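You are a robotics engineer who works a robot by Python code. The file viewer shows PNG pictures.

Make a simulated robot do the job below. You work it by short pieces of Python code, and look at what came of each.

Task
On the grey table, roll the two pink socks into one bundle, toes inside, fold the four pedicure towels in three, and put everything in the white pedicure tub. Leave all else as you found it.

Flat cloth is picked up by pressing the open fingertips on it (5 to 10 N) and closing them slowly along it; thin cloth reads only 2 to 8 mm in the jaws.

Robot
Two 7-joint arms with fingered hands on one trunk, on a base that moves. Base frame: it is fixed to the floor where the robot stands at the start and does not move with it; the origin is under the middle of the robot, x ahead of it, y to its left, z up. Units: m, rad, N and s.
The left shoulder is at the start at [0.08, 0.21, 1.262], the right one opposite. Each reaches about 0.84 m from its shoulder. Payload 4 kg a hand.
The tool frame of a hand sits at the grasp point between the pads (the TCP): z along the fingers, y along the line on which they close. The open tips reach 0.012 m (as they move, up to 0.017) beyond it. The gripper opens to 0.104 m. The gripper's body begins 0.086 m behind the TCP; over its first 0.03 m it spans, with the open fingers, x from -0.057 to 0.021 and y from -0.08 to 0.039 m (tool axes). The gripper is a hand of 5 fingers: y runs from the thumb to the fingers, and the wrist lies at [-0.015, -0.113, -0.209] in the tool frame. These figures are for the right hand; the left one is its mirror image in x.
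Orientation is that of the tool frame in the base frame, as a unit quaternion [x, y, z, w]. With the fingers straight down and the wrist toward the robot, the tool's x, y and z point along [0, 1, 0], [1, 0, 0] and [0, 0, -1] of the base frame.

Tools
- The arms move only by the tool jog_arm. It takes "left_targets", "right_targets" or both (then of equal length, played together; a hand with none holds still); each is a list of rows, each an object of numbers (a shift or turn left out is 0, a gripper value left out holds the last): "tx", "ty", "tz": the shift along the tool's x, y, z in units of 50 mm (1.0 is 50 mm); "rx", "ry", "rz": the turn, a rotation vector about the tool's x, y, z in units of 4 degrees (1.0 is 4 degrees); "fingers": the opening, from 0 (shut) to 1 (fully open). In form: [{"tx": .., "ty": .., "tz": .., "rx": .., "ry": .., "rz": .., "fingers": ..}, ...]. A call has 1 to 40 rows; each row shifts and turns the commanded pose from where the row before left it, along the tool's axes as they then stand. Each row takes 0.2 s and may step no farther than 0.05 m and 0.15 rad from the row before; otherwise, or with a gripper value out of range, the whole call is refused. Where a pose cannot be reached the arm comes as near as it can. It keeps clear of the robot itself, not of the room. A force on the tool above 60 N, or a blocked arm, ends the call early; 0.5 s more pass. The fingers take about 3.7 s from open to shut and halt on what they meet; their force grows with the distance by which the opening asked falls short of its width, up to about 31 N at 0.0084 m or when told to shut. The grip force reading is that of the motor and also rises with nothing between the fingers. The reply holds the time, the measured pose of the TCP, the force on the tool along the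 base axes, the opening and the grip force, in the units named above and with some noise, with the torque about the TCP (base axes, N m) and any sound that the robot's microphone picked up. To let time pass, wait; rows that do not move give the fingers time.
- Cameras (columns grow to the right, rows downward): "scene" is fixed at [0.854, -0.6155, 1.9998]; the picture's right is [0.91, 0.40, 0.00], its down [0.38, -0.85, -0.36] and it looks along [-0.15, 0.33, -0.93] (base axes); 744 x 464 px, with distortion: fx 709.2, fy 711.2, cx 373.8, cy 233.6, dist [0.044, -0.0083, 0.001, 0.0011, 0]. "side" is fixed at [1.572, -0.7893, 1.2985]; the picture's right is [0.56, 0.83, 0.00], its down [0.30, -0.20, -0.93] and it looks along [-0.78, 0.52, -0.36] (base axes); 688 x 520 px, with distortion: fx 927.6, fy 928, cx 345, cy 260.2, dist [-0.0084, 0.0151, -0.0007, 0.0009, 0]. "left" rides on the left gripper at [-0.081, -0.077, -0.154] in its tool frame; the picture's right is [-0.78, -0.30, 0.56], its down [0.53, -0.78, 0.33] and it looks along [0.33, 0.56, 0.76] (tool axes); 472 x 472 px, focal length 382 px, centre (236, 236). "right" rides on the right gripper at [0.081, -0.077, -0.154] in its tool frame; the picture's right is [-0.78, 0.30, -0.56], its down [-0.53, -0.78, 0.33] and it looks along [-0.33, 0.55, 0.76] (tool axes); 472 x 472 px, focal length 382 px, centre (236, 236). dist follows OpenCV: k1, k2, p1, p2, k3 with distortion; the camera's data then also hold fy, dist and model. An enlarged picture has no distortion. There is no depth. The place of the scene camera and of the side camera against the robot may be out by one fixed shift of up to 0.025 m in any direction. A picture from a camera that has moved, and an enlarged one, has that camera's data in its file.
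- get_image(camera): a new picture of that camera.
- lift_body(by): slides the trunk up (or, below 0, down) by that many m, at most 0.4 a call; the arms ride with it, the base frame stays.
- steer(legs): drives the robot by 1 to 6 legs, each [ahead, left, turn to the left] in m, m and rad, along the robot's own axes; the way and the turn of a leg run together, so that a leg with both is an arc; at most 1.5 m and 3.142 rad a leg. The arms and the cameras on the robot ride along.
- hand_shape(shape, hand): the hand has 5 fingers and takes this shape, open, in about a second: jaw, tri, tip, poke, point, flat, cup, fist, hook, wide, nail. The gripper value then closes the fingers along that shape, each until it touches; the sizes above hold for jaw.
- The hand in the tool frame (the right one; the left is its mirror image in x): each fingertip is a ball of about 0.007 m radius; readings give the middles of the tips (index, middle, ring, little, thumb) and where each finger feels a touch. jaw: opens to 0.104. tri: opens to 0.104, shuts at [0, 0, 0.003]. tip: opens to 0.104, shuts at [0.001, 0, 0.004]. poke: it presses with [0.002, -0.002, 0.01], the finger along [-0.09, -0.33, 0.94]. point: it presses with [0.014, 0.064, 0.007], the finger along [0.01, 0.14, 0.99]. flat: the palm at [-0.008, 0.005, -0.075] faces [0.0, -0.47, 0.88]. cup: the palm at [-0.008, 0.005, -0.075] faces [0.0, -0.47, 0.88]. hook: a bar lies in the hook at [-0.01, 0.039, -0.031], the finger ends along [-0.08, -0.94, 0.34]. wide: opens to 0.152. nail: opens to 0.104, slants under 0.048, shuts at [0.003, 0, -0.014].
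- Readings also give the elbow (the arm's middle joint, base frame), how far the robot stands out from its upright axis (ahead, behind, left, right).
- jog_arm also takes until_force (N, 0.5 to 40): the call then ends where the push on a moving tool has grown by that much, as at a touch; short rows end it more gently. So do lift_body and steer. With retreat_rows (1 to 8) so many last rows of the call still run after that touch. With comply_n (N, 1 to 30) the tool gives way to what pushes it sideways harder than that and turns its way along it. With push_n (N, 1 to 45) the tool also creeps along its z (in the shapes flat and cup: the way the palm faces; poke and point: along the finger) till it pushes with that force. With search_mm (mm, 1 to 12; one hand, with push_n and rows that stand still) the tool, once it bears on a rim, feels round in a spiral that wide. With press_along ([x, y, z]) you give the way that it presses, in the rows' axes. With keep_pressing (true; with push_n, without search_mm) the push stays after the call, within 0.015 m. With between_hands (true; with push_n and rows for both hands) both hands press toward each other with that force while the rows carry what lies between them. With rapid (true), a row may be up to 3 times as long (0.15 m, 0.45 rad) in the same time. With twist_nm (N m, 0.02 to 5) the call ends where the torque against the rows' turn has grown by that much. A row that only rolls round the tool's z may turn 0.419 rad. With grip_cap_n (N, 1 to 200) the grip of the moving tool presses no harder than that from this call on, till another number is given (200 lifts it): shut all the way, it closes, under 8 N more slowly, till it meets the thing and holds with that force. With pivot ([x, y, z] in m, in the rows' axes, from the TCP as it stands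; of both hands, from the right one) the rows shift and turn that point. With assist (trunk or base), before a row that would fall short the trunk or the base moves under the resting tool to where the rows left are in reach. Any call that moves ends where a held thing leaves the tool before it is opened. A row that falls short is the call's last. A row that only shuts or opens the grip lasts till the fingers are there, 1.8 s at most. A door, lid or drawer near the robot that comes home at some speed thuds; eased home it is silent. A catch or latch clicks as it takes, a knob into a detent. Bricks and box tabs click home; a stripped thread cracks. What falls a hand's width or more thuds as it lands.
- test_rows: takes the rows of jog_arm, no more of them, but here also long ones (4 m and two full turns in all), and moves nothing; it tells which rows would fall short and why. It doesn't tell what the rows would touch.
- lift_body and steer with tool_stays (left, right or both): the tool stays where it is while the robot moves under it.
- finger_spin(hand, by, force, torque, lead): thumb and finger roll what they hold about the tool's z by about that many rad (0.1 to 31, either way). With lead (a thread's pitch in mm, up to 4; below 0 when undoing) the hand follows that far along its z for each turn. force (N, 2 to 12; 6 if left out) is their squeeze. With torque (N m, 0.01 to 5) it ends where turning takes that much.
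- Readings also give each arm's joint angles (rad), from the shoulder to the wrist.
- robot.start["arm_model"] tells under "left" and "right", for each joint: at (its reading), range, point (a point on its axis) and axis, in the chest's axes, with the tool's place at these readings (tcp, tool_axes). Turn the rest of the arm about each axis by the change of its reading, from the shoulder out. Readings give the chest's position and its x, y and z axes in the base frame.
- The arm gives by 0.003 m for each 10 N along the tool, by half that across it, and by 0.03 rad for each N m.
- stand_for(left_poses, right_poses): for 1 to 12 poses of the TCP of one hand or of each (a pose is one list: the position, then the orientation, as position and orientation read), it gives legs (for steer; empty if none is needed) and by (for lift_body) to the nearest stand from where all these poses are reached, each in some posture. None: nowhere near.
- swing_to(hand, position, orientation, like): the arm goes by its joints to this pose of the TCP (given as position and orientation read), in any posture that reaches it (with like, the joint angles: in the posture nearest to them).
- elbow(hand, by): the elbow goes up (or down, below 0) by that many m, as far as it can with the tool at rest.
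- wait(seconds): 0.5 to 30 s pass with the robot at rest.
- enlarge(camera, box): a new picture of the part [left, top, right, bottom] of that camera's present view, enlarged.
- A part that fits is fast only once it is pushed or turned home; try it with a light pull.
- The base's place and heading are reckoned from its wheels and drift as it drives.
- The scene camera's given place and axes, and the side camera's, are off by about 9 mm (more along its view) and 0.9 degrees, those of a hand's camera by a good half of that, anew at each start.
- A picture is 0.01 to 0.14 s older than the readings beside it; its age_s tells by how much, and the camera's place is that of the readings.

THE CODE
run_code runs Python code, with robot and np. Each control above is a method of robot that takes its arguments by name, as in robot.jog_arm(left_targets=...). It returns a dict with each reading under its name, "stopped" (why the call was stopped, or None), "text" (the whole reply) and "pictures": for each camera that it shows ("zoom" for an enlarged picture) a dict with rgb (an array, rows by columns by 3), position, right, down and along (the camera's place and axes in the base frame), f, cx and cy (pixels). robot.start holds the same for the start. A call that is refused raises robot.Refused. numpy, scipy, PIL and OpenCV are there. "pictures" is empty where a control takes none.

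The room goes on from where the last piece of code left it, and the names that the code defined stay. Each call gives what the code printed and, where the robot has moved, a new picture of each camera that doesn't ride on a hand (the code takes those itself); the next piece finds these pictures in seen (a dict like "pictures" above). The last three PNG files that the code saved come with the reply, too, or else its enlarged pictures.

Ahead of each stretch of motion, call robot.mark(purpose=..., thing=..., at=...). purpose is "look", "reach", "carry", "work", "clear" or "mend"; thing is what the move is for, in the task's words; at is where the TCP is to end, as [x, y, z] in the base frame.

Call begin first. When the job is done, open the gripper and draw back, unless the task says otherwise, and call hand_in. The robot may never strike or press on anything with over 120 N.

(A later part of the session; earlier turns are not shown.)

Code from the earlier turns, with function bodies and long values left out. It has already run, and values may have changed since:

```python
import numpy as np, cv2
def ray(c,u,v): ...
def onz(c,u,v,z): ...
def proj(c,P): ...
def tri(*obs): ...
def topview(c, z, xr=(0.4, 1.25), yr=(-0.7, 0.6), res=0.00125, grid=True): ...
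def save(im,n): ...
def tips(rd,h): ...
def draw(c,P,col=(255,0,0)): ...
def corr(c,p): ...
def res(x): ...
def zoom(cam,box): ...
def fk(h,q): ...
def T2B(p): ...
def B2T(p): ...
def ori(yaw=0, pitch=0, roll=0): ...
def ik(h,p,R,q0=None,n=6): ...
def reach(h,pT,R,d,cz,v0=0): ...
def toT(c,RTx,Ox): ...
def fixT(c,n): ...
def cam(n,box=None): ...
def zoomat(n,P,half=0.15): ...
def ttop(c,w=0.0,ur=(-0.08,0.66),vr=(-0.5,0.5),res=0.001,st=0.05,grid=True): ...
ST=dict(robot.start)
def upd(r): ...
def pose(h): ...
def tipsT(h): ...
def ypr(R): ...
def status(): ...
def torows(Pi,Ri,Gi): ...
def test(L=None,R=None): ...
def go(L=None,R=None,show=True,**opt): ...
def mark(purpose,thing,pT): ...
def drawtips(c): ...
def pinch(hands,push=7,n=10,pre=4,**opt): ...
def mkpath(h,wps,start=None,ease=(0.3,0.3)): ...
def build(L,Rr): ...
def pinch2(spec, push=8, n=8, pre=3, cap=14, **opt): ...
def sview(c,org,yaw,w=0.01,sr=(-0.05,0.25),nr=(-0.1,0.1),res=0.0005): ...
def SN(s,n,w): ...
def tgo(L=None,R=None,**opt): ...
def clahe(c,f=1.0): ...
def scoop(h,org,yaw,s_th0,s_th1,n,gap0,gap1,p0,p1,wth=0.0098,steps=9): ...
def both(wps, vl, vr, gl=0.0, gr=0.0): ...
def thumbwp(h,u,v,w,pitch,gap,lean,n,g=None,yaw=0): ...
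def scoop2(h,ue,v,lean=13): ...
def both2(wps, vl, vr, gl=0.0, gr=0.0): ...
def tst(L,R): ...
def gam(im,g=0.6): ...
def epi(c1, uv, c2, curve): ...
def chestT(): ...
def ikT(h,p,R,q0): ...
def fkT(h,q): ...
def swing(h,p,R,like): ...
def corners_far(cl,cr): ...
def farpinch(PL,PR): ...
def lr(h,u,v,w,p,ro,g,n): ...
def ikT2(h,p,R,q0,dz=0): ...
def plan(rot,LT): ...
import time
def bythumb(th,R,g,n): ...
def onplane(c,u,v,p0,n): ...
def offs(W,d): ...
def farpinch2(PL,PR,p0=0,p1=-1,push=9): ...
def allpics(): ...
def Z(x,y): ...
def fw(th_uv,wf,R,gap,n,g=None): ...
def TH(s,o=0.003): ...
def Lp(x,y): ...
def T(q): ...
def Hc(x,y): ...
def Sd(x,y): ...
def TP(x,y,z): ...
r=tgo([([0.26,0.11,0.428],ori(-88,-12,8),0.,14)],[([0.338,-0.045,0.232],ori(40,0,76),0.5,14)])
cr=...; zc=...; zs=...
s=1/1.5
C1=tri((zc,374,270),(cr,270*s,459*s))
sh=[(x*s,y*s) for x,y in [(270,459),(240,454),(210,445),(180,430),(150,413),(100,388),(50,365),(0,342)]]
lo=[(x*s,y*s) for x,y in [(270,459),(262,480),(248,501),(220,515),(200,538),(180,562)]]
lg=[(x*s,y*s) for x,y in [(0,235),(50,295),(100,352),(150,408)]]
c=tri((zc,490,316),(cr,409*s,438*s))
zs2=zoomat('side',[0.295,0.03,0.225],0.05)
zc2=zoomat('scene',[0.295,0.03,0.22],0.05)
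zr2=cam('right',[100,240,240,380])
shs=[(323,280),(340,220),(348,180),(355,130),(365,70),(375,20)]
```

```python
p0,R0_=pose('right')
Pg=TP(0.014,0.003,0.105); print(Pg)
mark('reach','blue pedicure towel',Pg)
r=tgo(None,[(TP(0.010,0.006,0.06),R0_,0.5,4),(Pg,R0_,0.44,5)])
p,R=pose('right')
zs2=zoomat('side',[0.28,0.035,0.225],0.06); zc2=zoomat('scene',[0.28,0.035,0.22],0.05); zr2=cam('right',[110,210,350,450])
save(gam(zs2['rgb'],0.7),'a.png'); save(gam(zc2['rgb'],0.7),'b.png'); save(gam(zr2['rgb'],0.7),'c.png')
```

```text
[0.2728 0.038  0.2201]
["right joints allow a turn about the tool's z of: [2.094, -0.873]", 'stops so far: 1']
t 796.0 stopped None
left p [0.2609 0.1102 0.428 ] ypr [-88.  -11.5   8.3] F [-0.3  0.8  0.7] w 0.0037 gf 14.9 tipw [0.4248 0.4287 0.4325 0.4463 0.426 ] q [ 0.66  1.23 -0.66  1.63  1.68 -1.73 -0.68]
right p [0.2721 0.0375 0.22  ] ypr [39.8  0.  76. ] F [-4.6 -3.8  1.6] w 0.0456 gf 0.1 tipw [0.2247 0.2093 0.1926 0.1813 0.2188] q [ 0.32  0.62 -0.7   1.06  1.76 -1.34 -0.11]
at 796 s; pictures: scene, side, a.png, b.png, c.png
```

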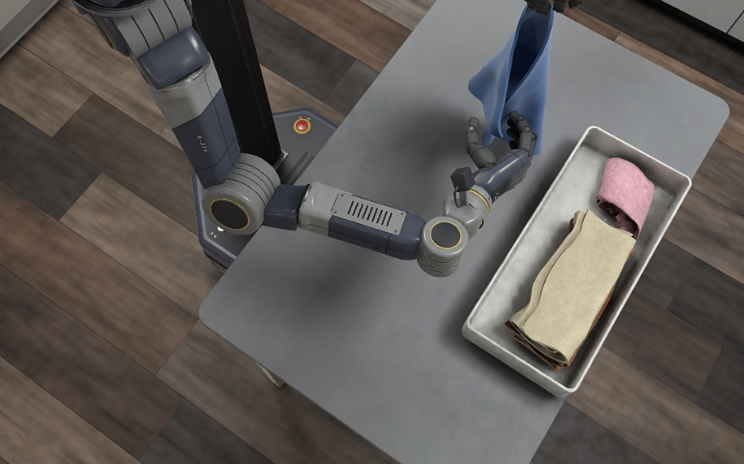

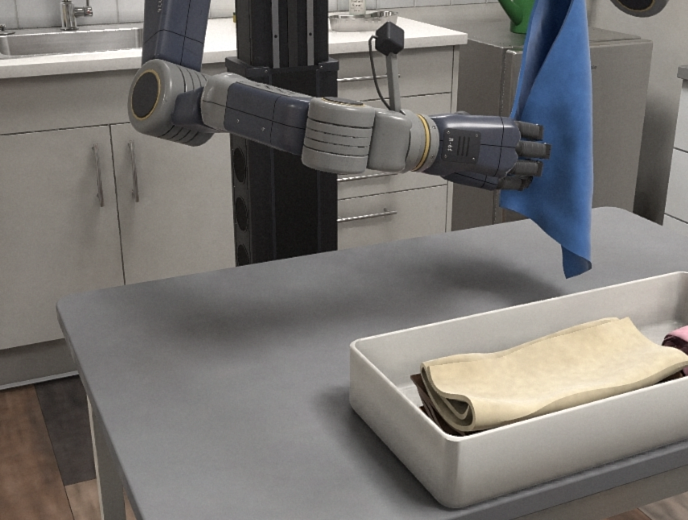

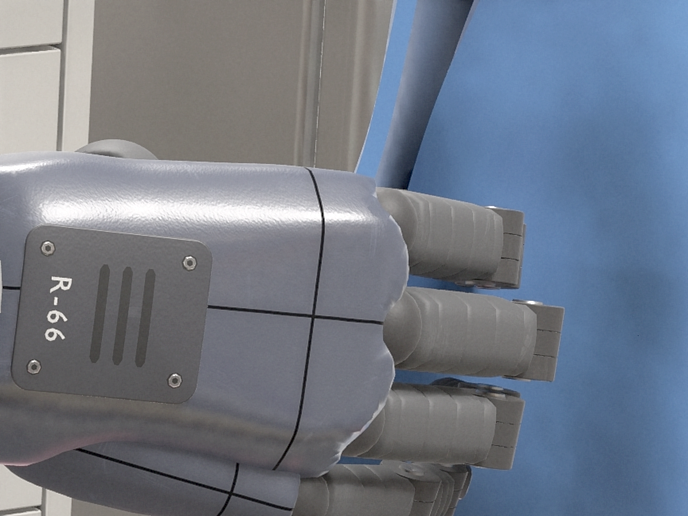

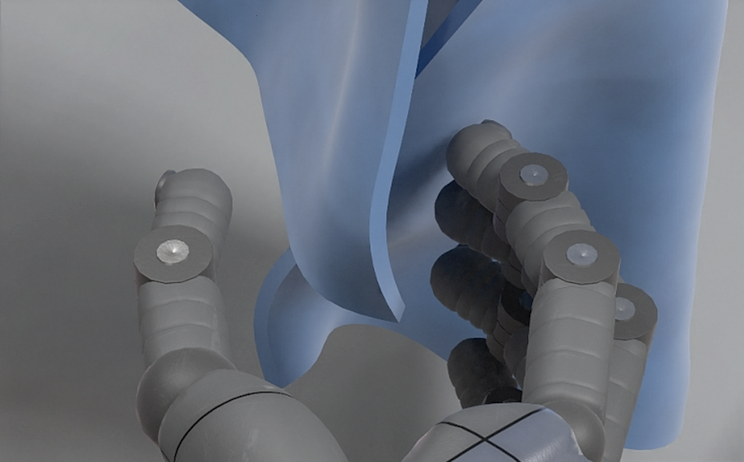

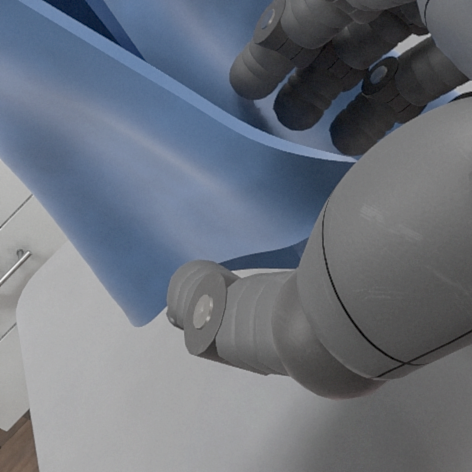

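```python
p0,R0_=pose('right')
r=tgo(None,[(TP(0.0,-0.002,-0.003),R0_,0.2,5),(TP(0.0,-0.002,-0.003),R0_,0.,4),(TP(0.0,-0.002,-0.003),R0_,0.,1)],grip_cap_n=15)
print(ST['right_fingertips'],np.linalg.norm(pose('left')[0]-pose('right')[0]))
zc2=zoomat('scene',[0.28,0.035,0.22],0.05); zr2=cam('right',[110,210,350,450])
save(gam(zc2['rgb'],0.7),'b.png'); save(gam(zr2['rgb'],0.7),'c.png')
```

```text
['left_mean force: [-0.13, 0.82, 0.71]', 'right_mean force: [-5.09, -2.94, 2.18]', "right joints allow a turn about the tool's z of: [2.094, -0.873]", 'stops so far: 1']
t 801.3 stopped None
left p [0.261  0.1101 0.428 ] ypr [-88.  -11.5   8.3] F [-0.2  0.8  0.7] w 0.0037 gf 15.1 tipw [0.4248 0.4287 0.4325 0.4463 0.426 ] q [ 0.66  1.23 -0.66  1.63  1.68 -1.73 -0.68]
right p [0.2723 0.0339 0.2206] ypr [39.8  0.  76.1] F [-4.5 -3.8  2.2] w 0.0051 gf 14.9 tipw [0.2254 0.2089 0.193  0.1824 0.2215] q [ 0.33  0.62 -0.7   1.06  1.76 -1.34 -0.11]
[[0.0058, 0.0077, 0.0032], [-0.0111, 0.0097, 0.0037], [-0.0284, 0.0045, -0.0002], [-0.0421, 0.0064, -0.0115], [0.0014, -0.007, 0.0017]] 0.22123618600943204
at 801 s; pictures: scene, side, b.png, c.png
```

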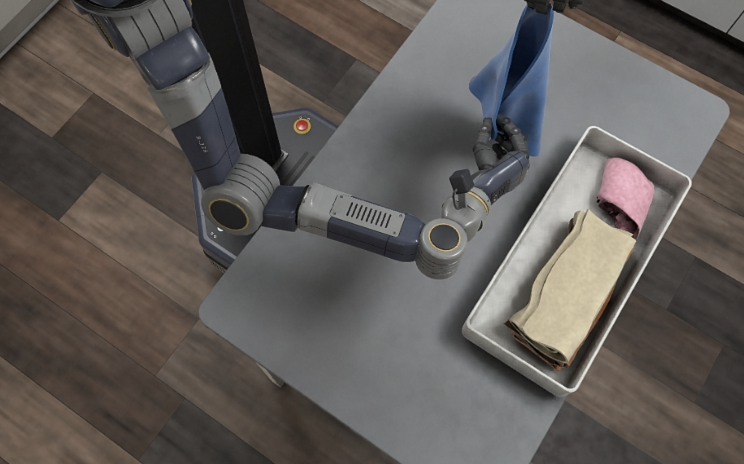

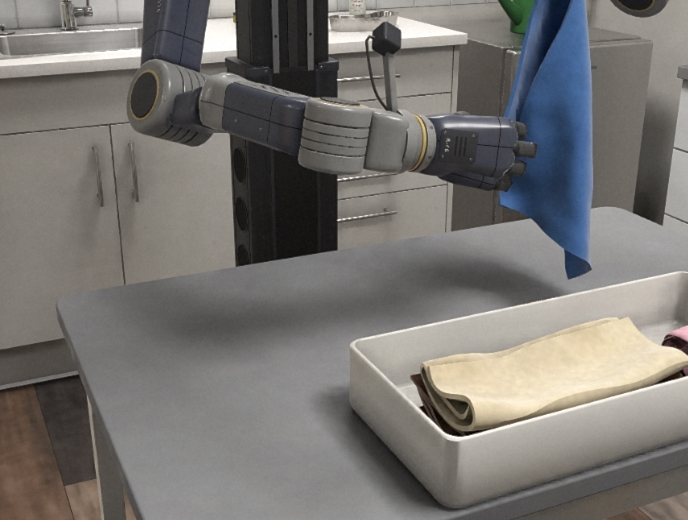

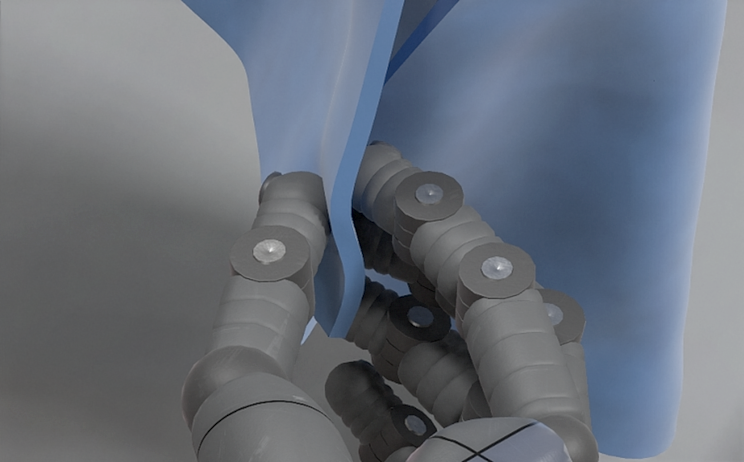

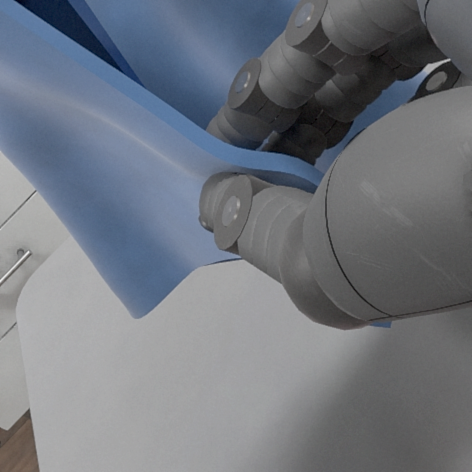

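```python
mark('work','blue pedicure towel',[0.31,0.106,0.345])
L=[([0.28,0.113,0.392],ori(-45,-22,-12),0.,7),([0.31,0.106,0.345],ori(0,-35,-35),0.,7)]
Rr=[([0.29,-0.058,0.27],ori(20,-15,55),0.,7),([0.31,-0.106,0.345],ori(0,-35,27),0.,7)]
r=tgo(L,Rr)
if r:
    time.sleep(2.5)
    zs=zoomat('side',[0.31,0.0,0.2],0.25); zc=zoomat('scene',[0.31,0,0.15],0.22); save(gam(zs['rgb'],0.8),'a.png'); save(gam(zc['rgb'],0.8),'b.png')
    zl=cam('left',[100,180,380,460]); zr=cam('right',[92,180,372,460]); save(gam(np.hstack([zl['rgb'],zr['rgb']]),0.7),'c.png')
```

```text
["left joints allow a turn about the tool's z of: [3.665, -1.396]", "right joints allow a turn about the tool's z of: [1.222, -4.014]", 'stops so far: 1']
t 804.7 stopped None
left p [0.3089 0.1053 0.3452] ypr [ -0.2 -35.3 -35.1] F [ 2.  -0.8 -0.9] w 0.0034 gf 15.0 tipw [0.35   0.3424 0.335  0.3362 0.3426] q [ 0.84  0.26 -0.76  2.12  0.74 -0.99  0.12]
right p [ 0.3102 -0.1064  0.3455] ypr [  0.3 -35.1  27. ] F [-2.8 -1.2 -0.5] w 0.0014 gf 15.4 tipw [0.35   0.3445 0.3358 0.3399 0.3418] q [ 0.66  0.28 -0.74  2.17  0.42 -1.03  0.28]
at 808 s; pictures: scene, side, a.png, b.png, c.png
```

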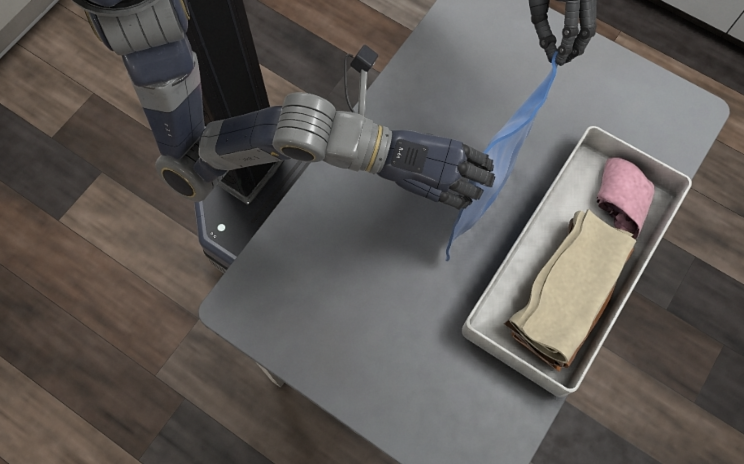

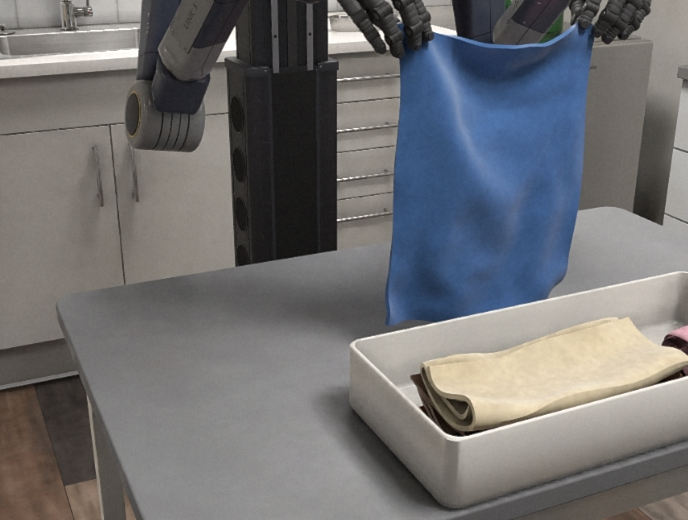

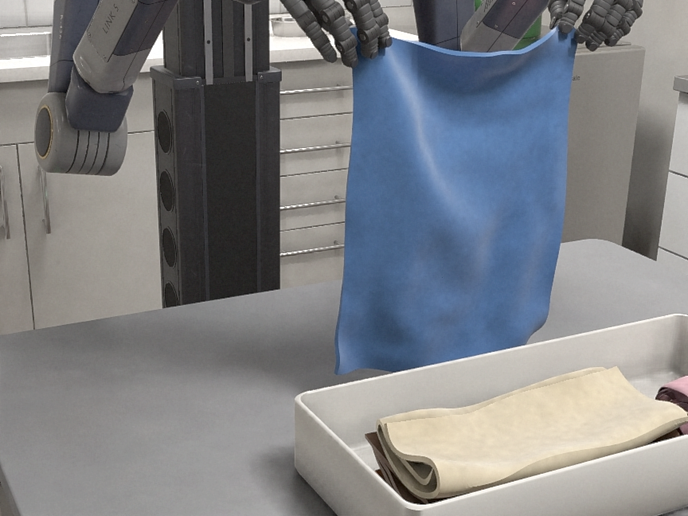

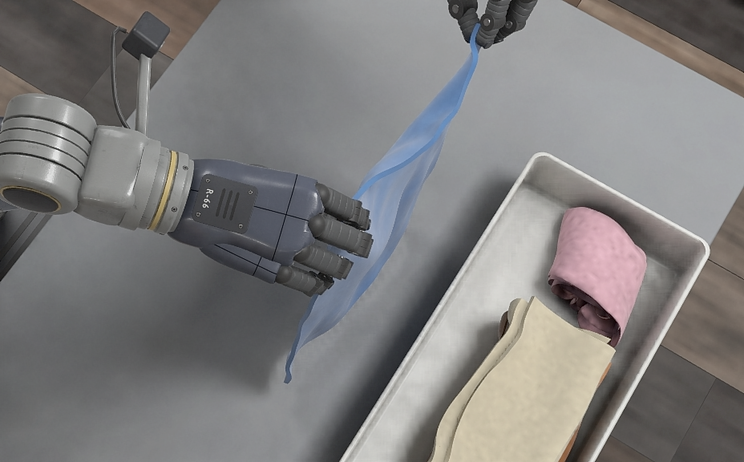

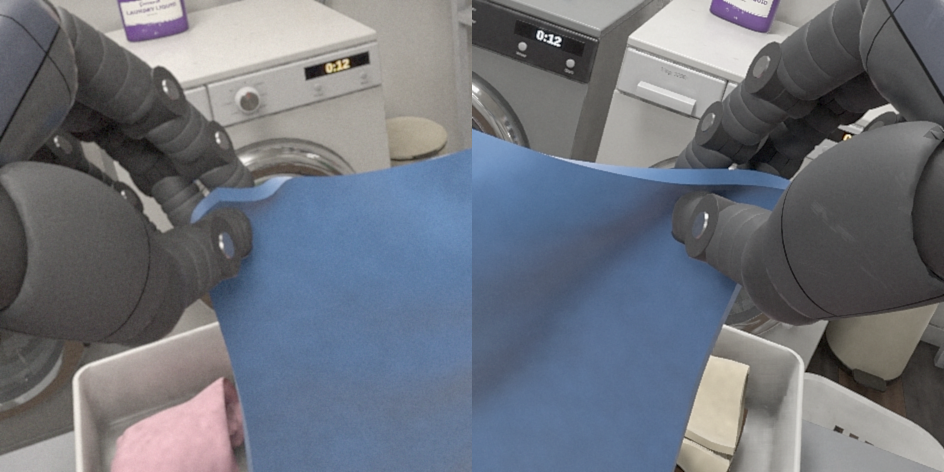

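```python
print(tri((zs,336,373),(zc,287,382)))
z1=zoomat('side',[0.31,0.06,0.06],0.08); z2=zoomat('scene',[0.31,0.05,0.05],0.09)
save(gam(z1['rgb'],0.7),'a.png'); save(gam(z2['rgb'],0.7),'b.png')
cl=cam('left'); cr=cam('right'); save(gam(np.hstack([cl['rgb'],cr['rgb']]),0.7),'c.png')
```

```text
(array([ 0.309 , -0.1324,  0.0359]), [0.0002, 0.0002])
at 808 s; pictures: a.png, b.png, c.png
```

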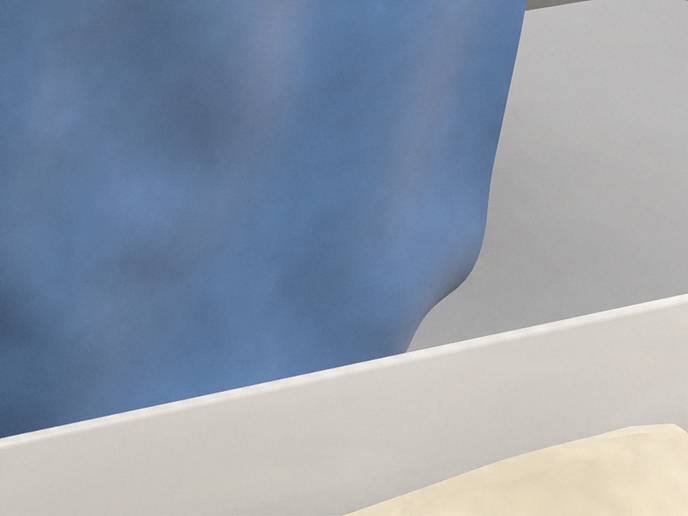

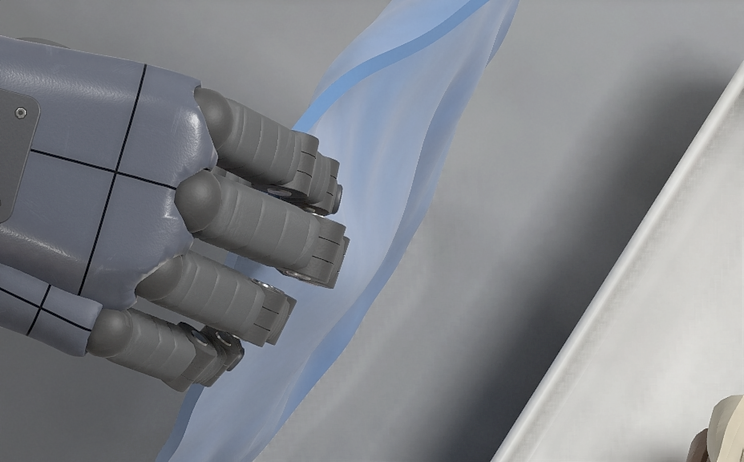

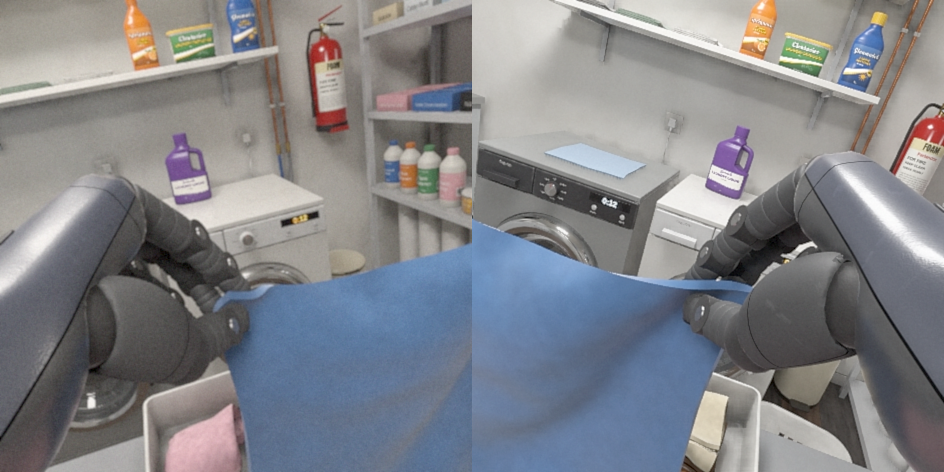

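```python
mark('work','blue pedicure towel',[0.078,0.11,0.12])
Lw=[lr('left',0.345,0.110,0.322,-35,35,0.,4),lr('left',0.300,0.110,0.301,-35,34,0.,4),lr('left',0.245,0.110,0.281,-32,32,0.,4),lr('left',0.162,0.110,0.206,-26,28,0.,5),lr('left',0.078,0.110,0.123,-16,24,0.,6)]
Rw=[lr('right',0.345,-0.110,0.321,-35,27,0.,4),lr('right',0.300,-0.110,0.300,-35,27,0.,4),lr('right',0.245,-0.110,0.280,-32,25,0.,4),lr('right',0.162,-0.110,0.205,-26,22,0.,5),lr('right',0.078,-0.110,0.122,-16,18,0.,6)]
r=tgo(Lw,Rw)
zc=zoomat('scene',[0.2,0,0],0.2)
save(gam(ttop(zc,0.004,(0.03,0.40),(-0.2,0.2),0.0006,0.02),0.8),'a.png')
zs=zoomat('side',[0.2,0.0,0.05],0.17); save(gam(zs['rgb'],0.8),'b.png')
zc2=zoomat('scene',[0.28,0.09,0.0],0.06); save(gam(zc2['rgb'],0.7),'c.png')
```

```text
["left joints allow a turn about the tool's z of: [2.094, 0.0]", "right joints allow a turn about the tool's z of: [0.175, -0.873]", 'stops so far: 1']
t 815.1 stopped None
left p [0.0783 0.1099 0.1239] ypr [  0.2 -15.8 -24. ] F [ 1.  -0.4  1.6] w 0.0034 gf 14.8 tipw [0.1241 0.1181 0.1145 0.1188 0.1221] q [ 0.33 -0.94 -0.03  2.24  0.98 -0.7  -0.82]
right p [ 0.0785 -0.1095  0.122 ] ypr [ -0.1 -15.7  18.2] F [-1.5 -0.2  0.6] w 0.0014 gf 14.6 tipw [0.1221 0.1164 0.1135 0.1205 0.1194] q [-0.05 -0.94 -0.14  2.26  0.21 -0.38 -0.02]
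at 815 s; pictures: scene, side, a.png, b.png, c.png
```

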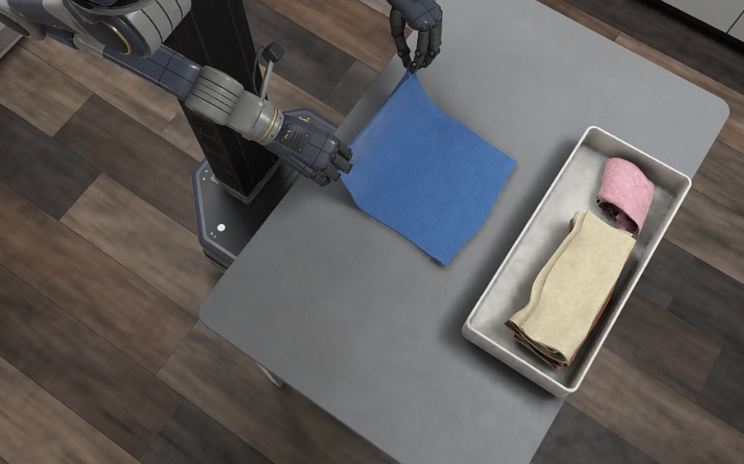

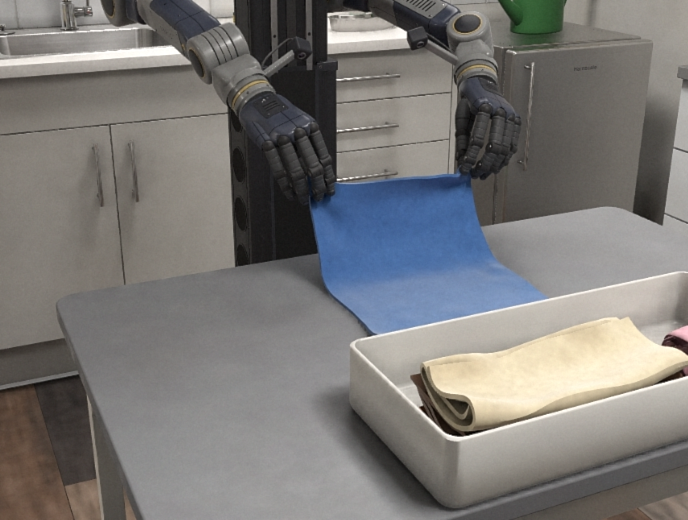

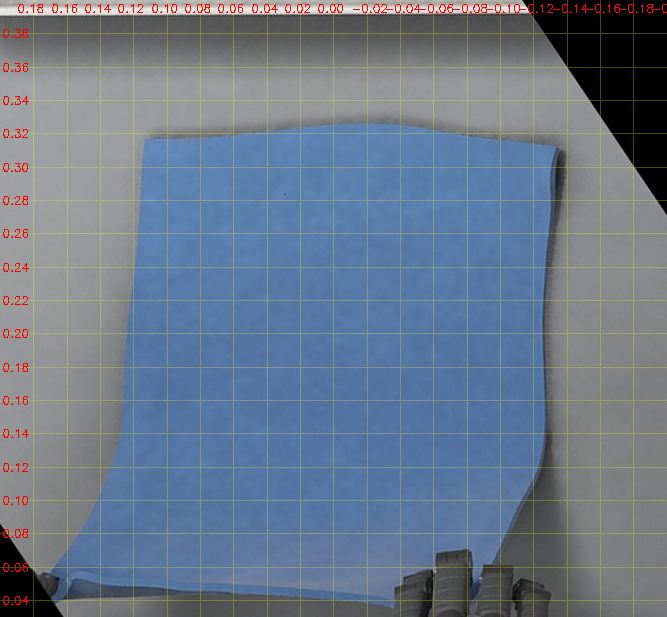

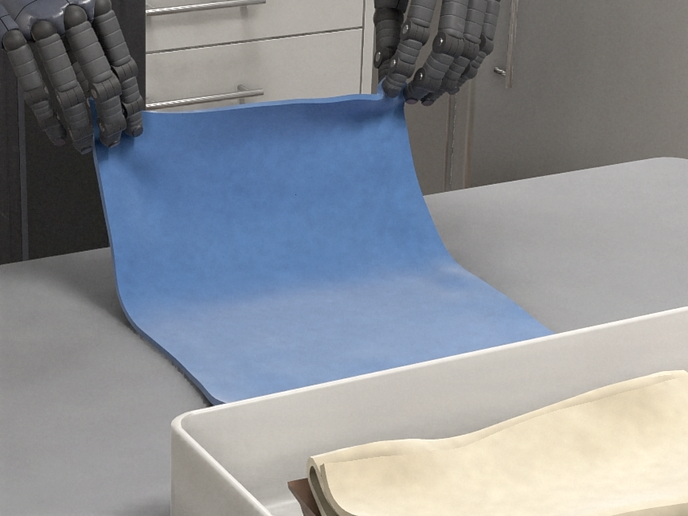

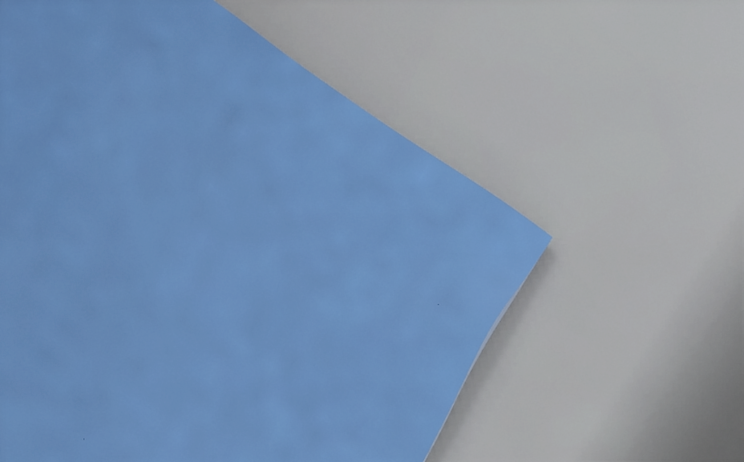

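```python
mark('work','blue pedicure towel',[0.182,0.11,0.033])
Lw=[lr('left',0.110,0.110,0.108,-4,21,0.,4),lr('left',0.153,0.110,0.076,14,18,0.,4),lr('left',0.182,0.110,0.033,30,15,0.,5)]
Rw=[lr('right',0.110,-0.110,0.107,-4,16,0.,4),lr('right',0.152,-0.110,0.076,14,14,0.,4),lr('right',0.179,-0.110,0.033,30,12,0.,5)]
r=tgo(Lw,Rw)
zc=zoomat('scene',[0.2,0,0],0.2)
save(gam(ttop(zc,0.010,(0.03,0.40),(-0.2,0.2),0.0006,0.02),0.8),'a.png')
zl=cam('left'); zr=cam('right'); save(gam(np.hstack([zl['rgb'],zr['rgb']]),0.7),'c.png')
```

```text
["left joints allow a turn about the tool's z of: [2.443, -1.047]", "right joints allow a turn about the tool's z of: [1.047, -2.443]", 'stops so far: 1']
t 818.6 stopped None
left p [0.1823 0.1098 0.0327] ypr [ -0.1  29.9 -14.9] F [4.1 0.9 2. ] w 0.0034 gf 15.1 tipw [0.0254 0.0237 0.0247 0.0296 0.0338] q [ 0.39  0.11 -0.51  1.63  0.24 -1.57  0.28]
right p [ 0.1801 -0.11    0.0326] ypr [-0.2 30.1 11.8] F [-1.9 -0.   1.2] w 0.001 gf 15.4 tipw [0.0264 0.025  0.026  0.033  0.034 ] q [ 0.16  0.13 -0.37  1.63  0.18 -1.58  0.34]
at 819 s; pictures: scene, side, a.png, c.png
```

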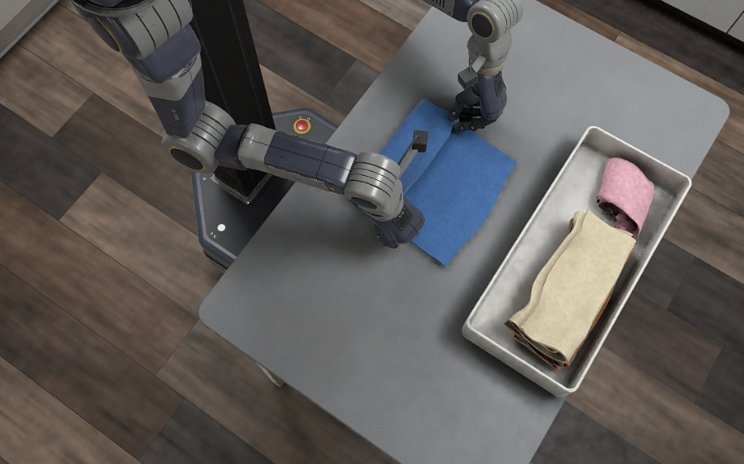

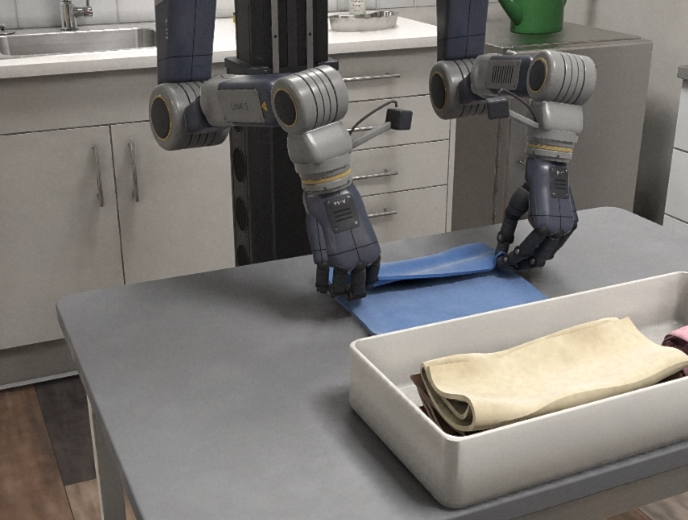

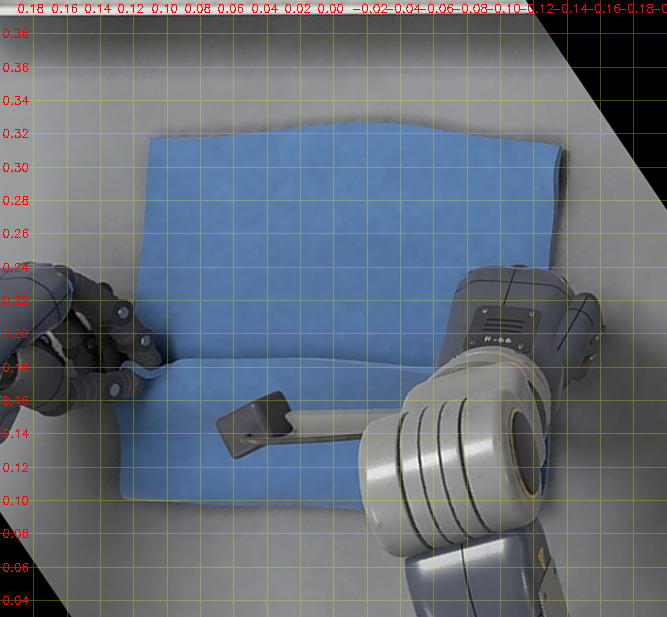

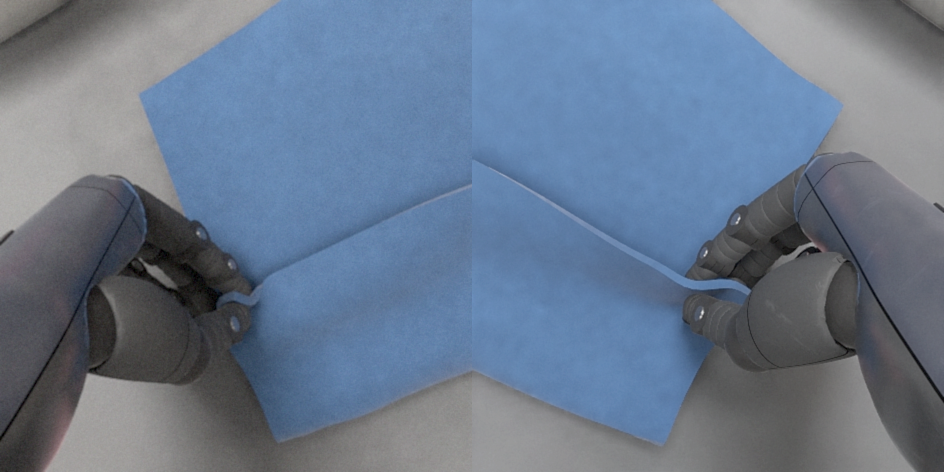

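```python
mark('clear','blue pedicure towel',[0.29,0.094,0.06])
Lw=[lr('left',0.186,0.110,0.032,30,15,0.12,2),lr('left',0.191,0.110,0.034,27,14,0.38,5),lr('left',0.207,0.107,0.066,19,10,0.42,3),lr('left',0.290,0.094,0.06,4,5,0.42,5)]
Rw=[lr('right',0.183,-0.110,0.032,30,12,0.12,2),lr('right',0.188,-0.110,0.034,27,12,0.38,5),lr('right',0.204,-0.111,0.066,19,9,0.42,3),lr('right',0.290,-0.113,0.06,4,5,0.42,5)]
r=tgo(Lw,Rw)
zc=zoomat('scene',[0.2,0,0],0.2)
save(gam(ttop(zc,0.006,(0.03,0.40),(-0.2,0.2),0.0006,0.02),0.8),'a.png')
zl=cam('left'); zr=cam('right'); zs=zoomat('side',[0.17,0.0,0.02],0.13); save(gam(zs['rgb'],0.8),'c.png')
save(gam(np.hstack([ttop(zl,0.004,(0.14,0.38),(-0.04,0.16),0.0005,0.02),ttop(zr,0.004,(0.14,0.38),(-0.2,0.0),0.0005,0.02)]),0.8),'b.png')
```

```text
["left joints allow a turn about the tool's z of: [3.142, -2.793]", "right joints allow a turn about the tool's z of: [2.793, -3.142]", 'stops so far: 1']
t 822.1 stopped None
left p [0.2893 0.0942 0.0597] ypr [-0.1  4.  -5.2] F [0.5 1.2 1.6] w 0.0428 gf 0.0 tipw [0.0542 0.053  0.0554 0.0664 0.0588] q [ 0.27  0.19 -0.58  1.61 -0.01 -1.2   0.36]
right p [ 0.2892 -0.1123  0.061 ] ypr [0.1 3.9 5.1] F [-1.4 -0.5  2.2] w 0.0435 gf 0.0 tipw [0.0555 0.054  0.0568 0.0676 0.0605] q [ 0.12  0.18 -0.4   1.61 -0.03 -1.2   0.33]
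at 822 s; pictures: scene, side, a.png, c.png, b.png
```

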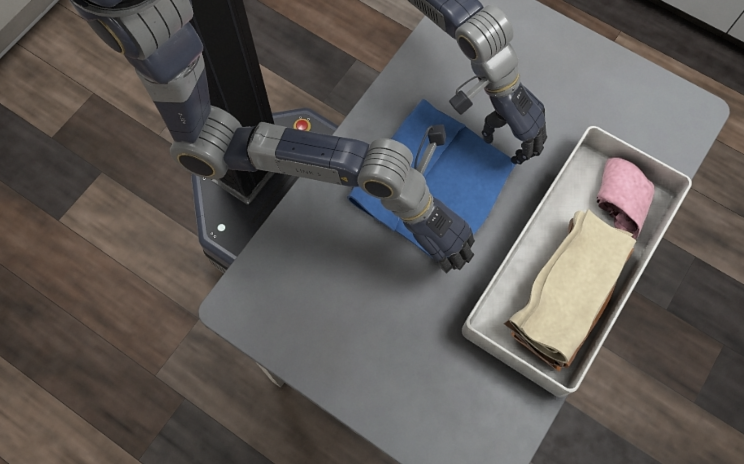

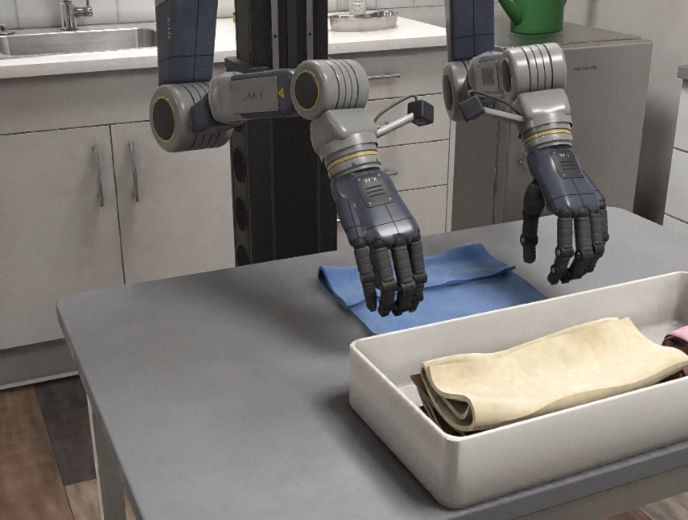

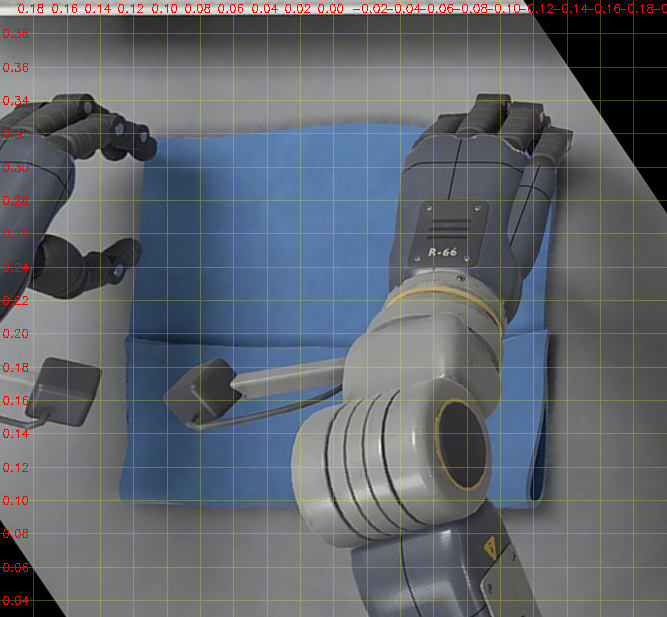

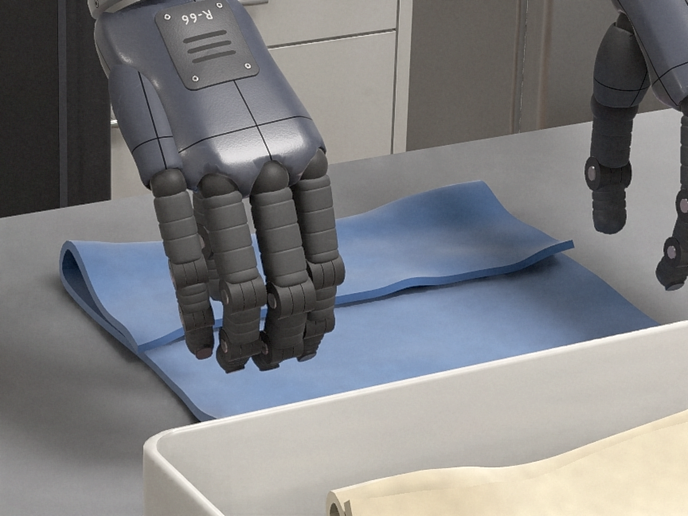

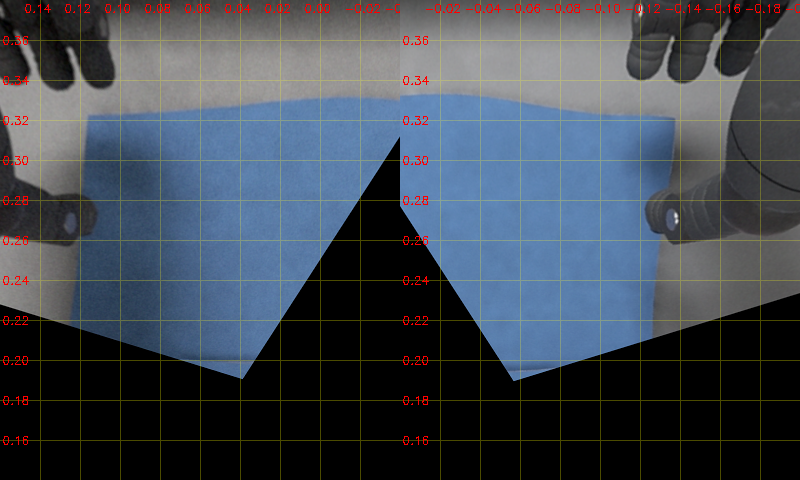

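```python
mark('reach','blue pedicure towel',[0.295,0.094,0.016])
farpinch2([0.309,0.094,0.0172],[0.308,-0.114,0.0172],push=8)
```

```text
['left_mean force: [0.45, -0.37, 8.92]', 'right_mean force: [-0.66, -1.05, 8.18]', 'stops so far: 1']
t 826.7 stopped None
left p [0.2953 0.0935 0.0167] ypr [ 0.1 -1.2 -4.2] F [ 1.3 -0.8  8. ] w 0.0 gf 14.5 tipw [0.0127 0.011  0.0151 0.0247 0.0122] q [ 0.27  0.11 -0.58  1.51 -0.1  -0.95  0.39]
right p [ 0.2944 -0.1139  0.0159] ypr [ 0.1 -1.3  4.2] F [-1.6 -0.3  8.6] w 0.0 gf 13.4 tipw [0.0117 0.0104 0.0139 0.0254 0.0123] q [ 0.12  0.1  -0.4   1.51 -0.1  -0.94  0.35]
[[-0.0064, 0.003, 0.0045], [0.0106, 0.0045, 0.005], [0.0277, 0.0004, -0.0005], [0.043, 0.002, -0.0112], [-0.0007, -0.0134, 0.0042]] [[0.0062, 0.0048, 0.0047], [-0.0119, 0.0031, 0.0047], [-0.0279, 0.0004, -0.0001], [-0.0427, 0.0022, -0.0126], [0.0002, -0.0124, 0.0033]]
at 827 s; pictures: scene, side, c.png
```

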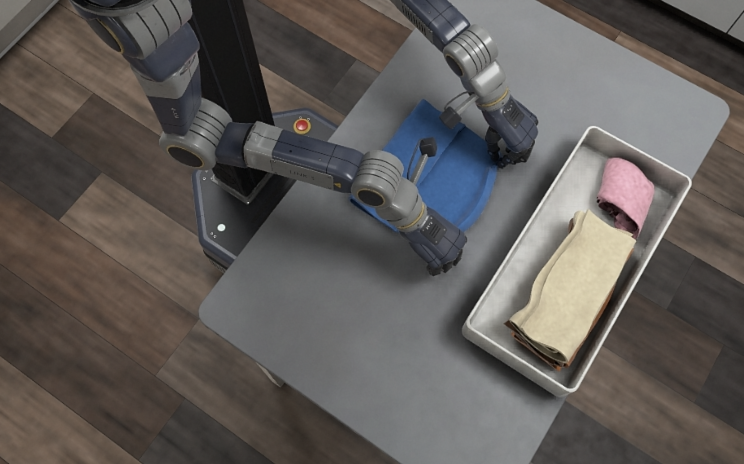

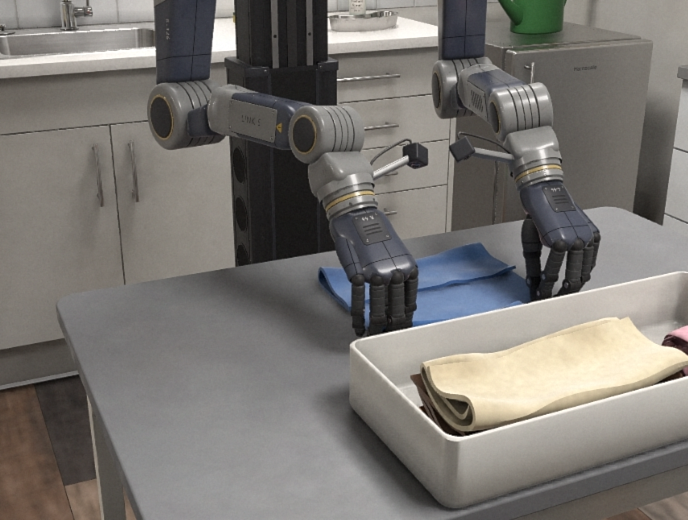

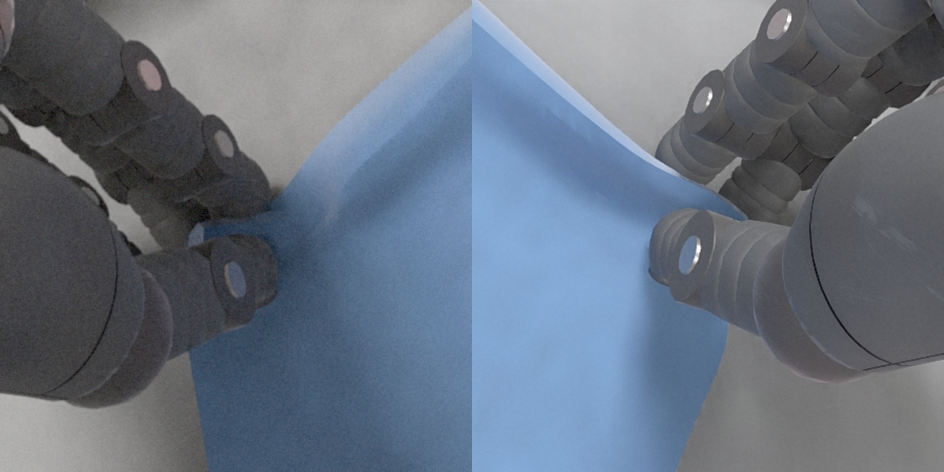

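```python
mark('work','blue pedicure towel',[0.14,0.1,0.042])
r=tgo(*both2([(0.292,0,0.042,-4,5,3),(0.259,0.002,0.072,-14,8,3)],0.094,-0.114))
zl=cam('left',[100,180,380,460]); zr=cam('right',[92,180,372,460]); save(gam(np.hstack([zl['rgb'],zr['rgb']]),0.6),'c.png')
```

```text
["left joints allow a turn about the tool's z of: [4.363, -1.92]", "right joints allow a turn about the tool's z of: [1.92, -4.363]", 'stops so far: 1']
t 828.4 stopped None
left p [0.2575 0.0964 0.0689] ypr [  0.1 -13.9  -7.7] F [ 0.  -0.3 -0.7] w 0.0 gf 14.0 tipw [0.066  0.064  0.0658 0.0745 0.0628] q [ 0.32 -0.2  -0.49  1.81 -0.13 -0.73  0.21]
right p [ 0.2578 -0.1124  0.069 ] ypr [  0.  -13.9   7.7] F [-2.9 -1.6  0. ] w 0.0 gf 13.9 tipw [0.0657 0.0635 0.0655 0.0761 0.0636] q [ 0.14 -0.18 -0.36  1.8  -0.14 -0.74  0.27]
at 828 s; pictures: scene, side, c.png
```

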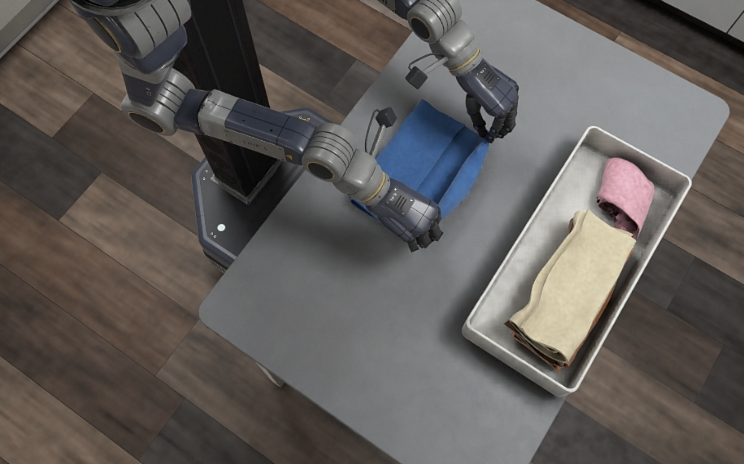

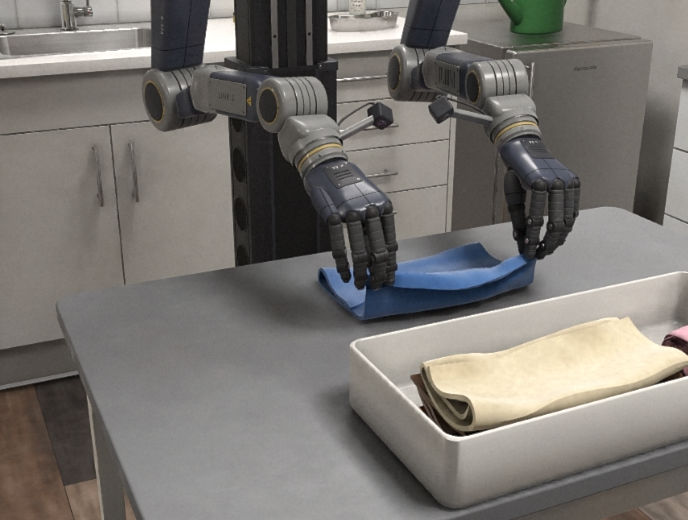

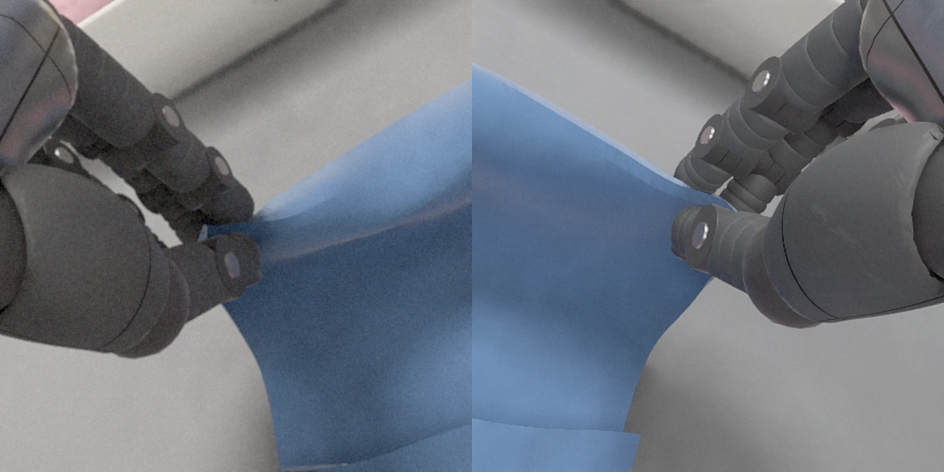

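```python
r=tgo(*both2([(0.21,0.005,0.083,-25,10,3),(0.170,0.008,0.068,-36,12,3),(0.145,0.009,0.047,-48,12,3)],0.095,-0.114))
zc=zoomat('scene',[0.2,0,0],0.2)
save(gam(ttop(zc,0.015,(0.03,0.32),(-0.2,0.2),0.0006,0.02),0.8),'a.png')
zs=zoomat('side',[0.17,0.0,0.03],0.13); save(gam(zs['rgb'],0.8),'b.png')
```

```text
["left joints allow a turn about the tool's z of: [1.92, -0.698]", "right joints allow a turn about the tool's z of: [0.349, -1.745]", 'stops so far: 1']
t 830.8 stopped None
left p [0.1443 0.1038 0.0469] ypr [  0.4 -47.8 -12.7] F [-0.9 -1.9 -0.5] w 0.0 gf 14.2 tipw [0.0483 0.045  0.0434 0.0494 0.0363] q [-0.14 -0.66 -0.12  1.55  0.12  0.61 -0.02]
right p [ 0.1443 -0.1051  0.0469] ypr [ -0.2 -47.9  12.3] F [-2.4 -1.2 -1. ] w 0.0 gf 14.0 tipw [0.0499 0.0452 0.0433 0.0507 0.0391] q [ 0.1  -0.67 -0.21  1.54 -0.17  0.6   0.14]
at 831 s; pictures: scene, side, a.png, b.png
```

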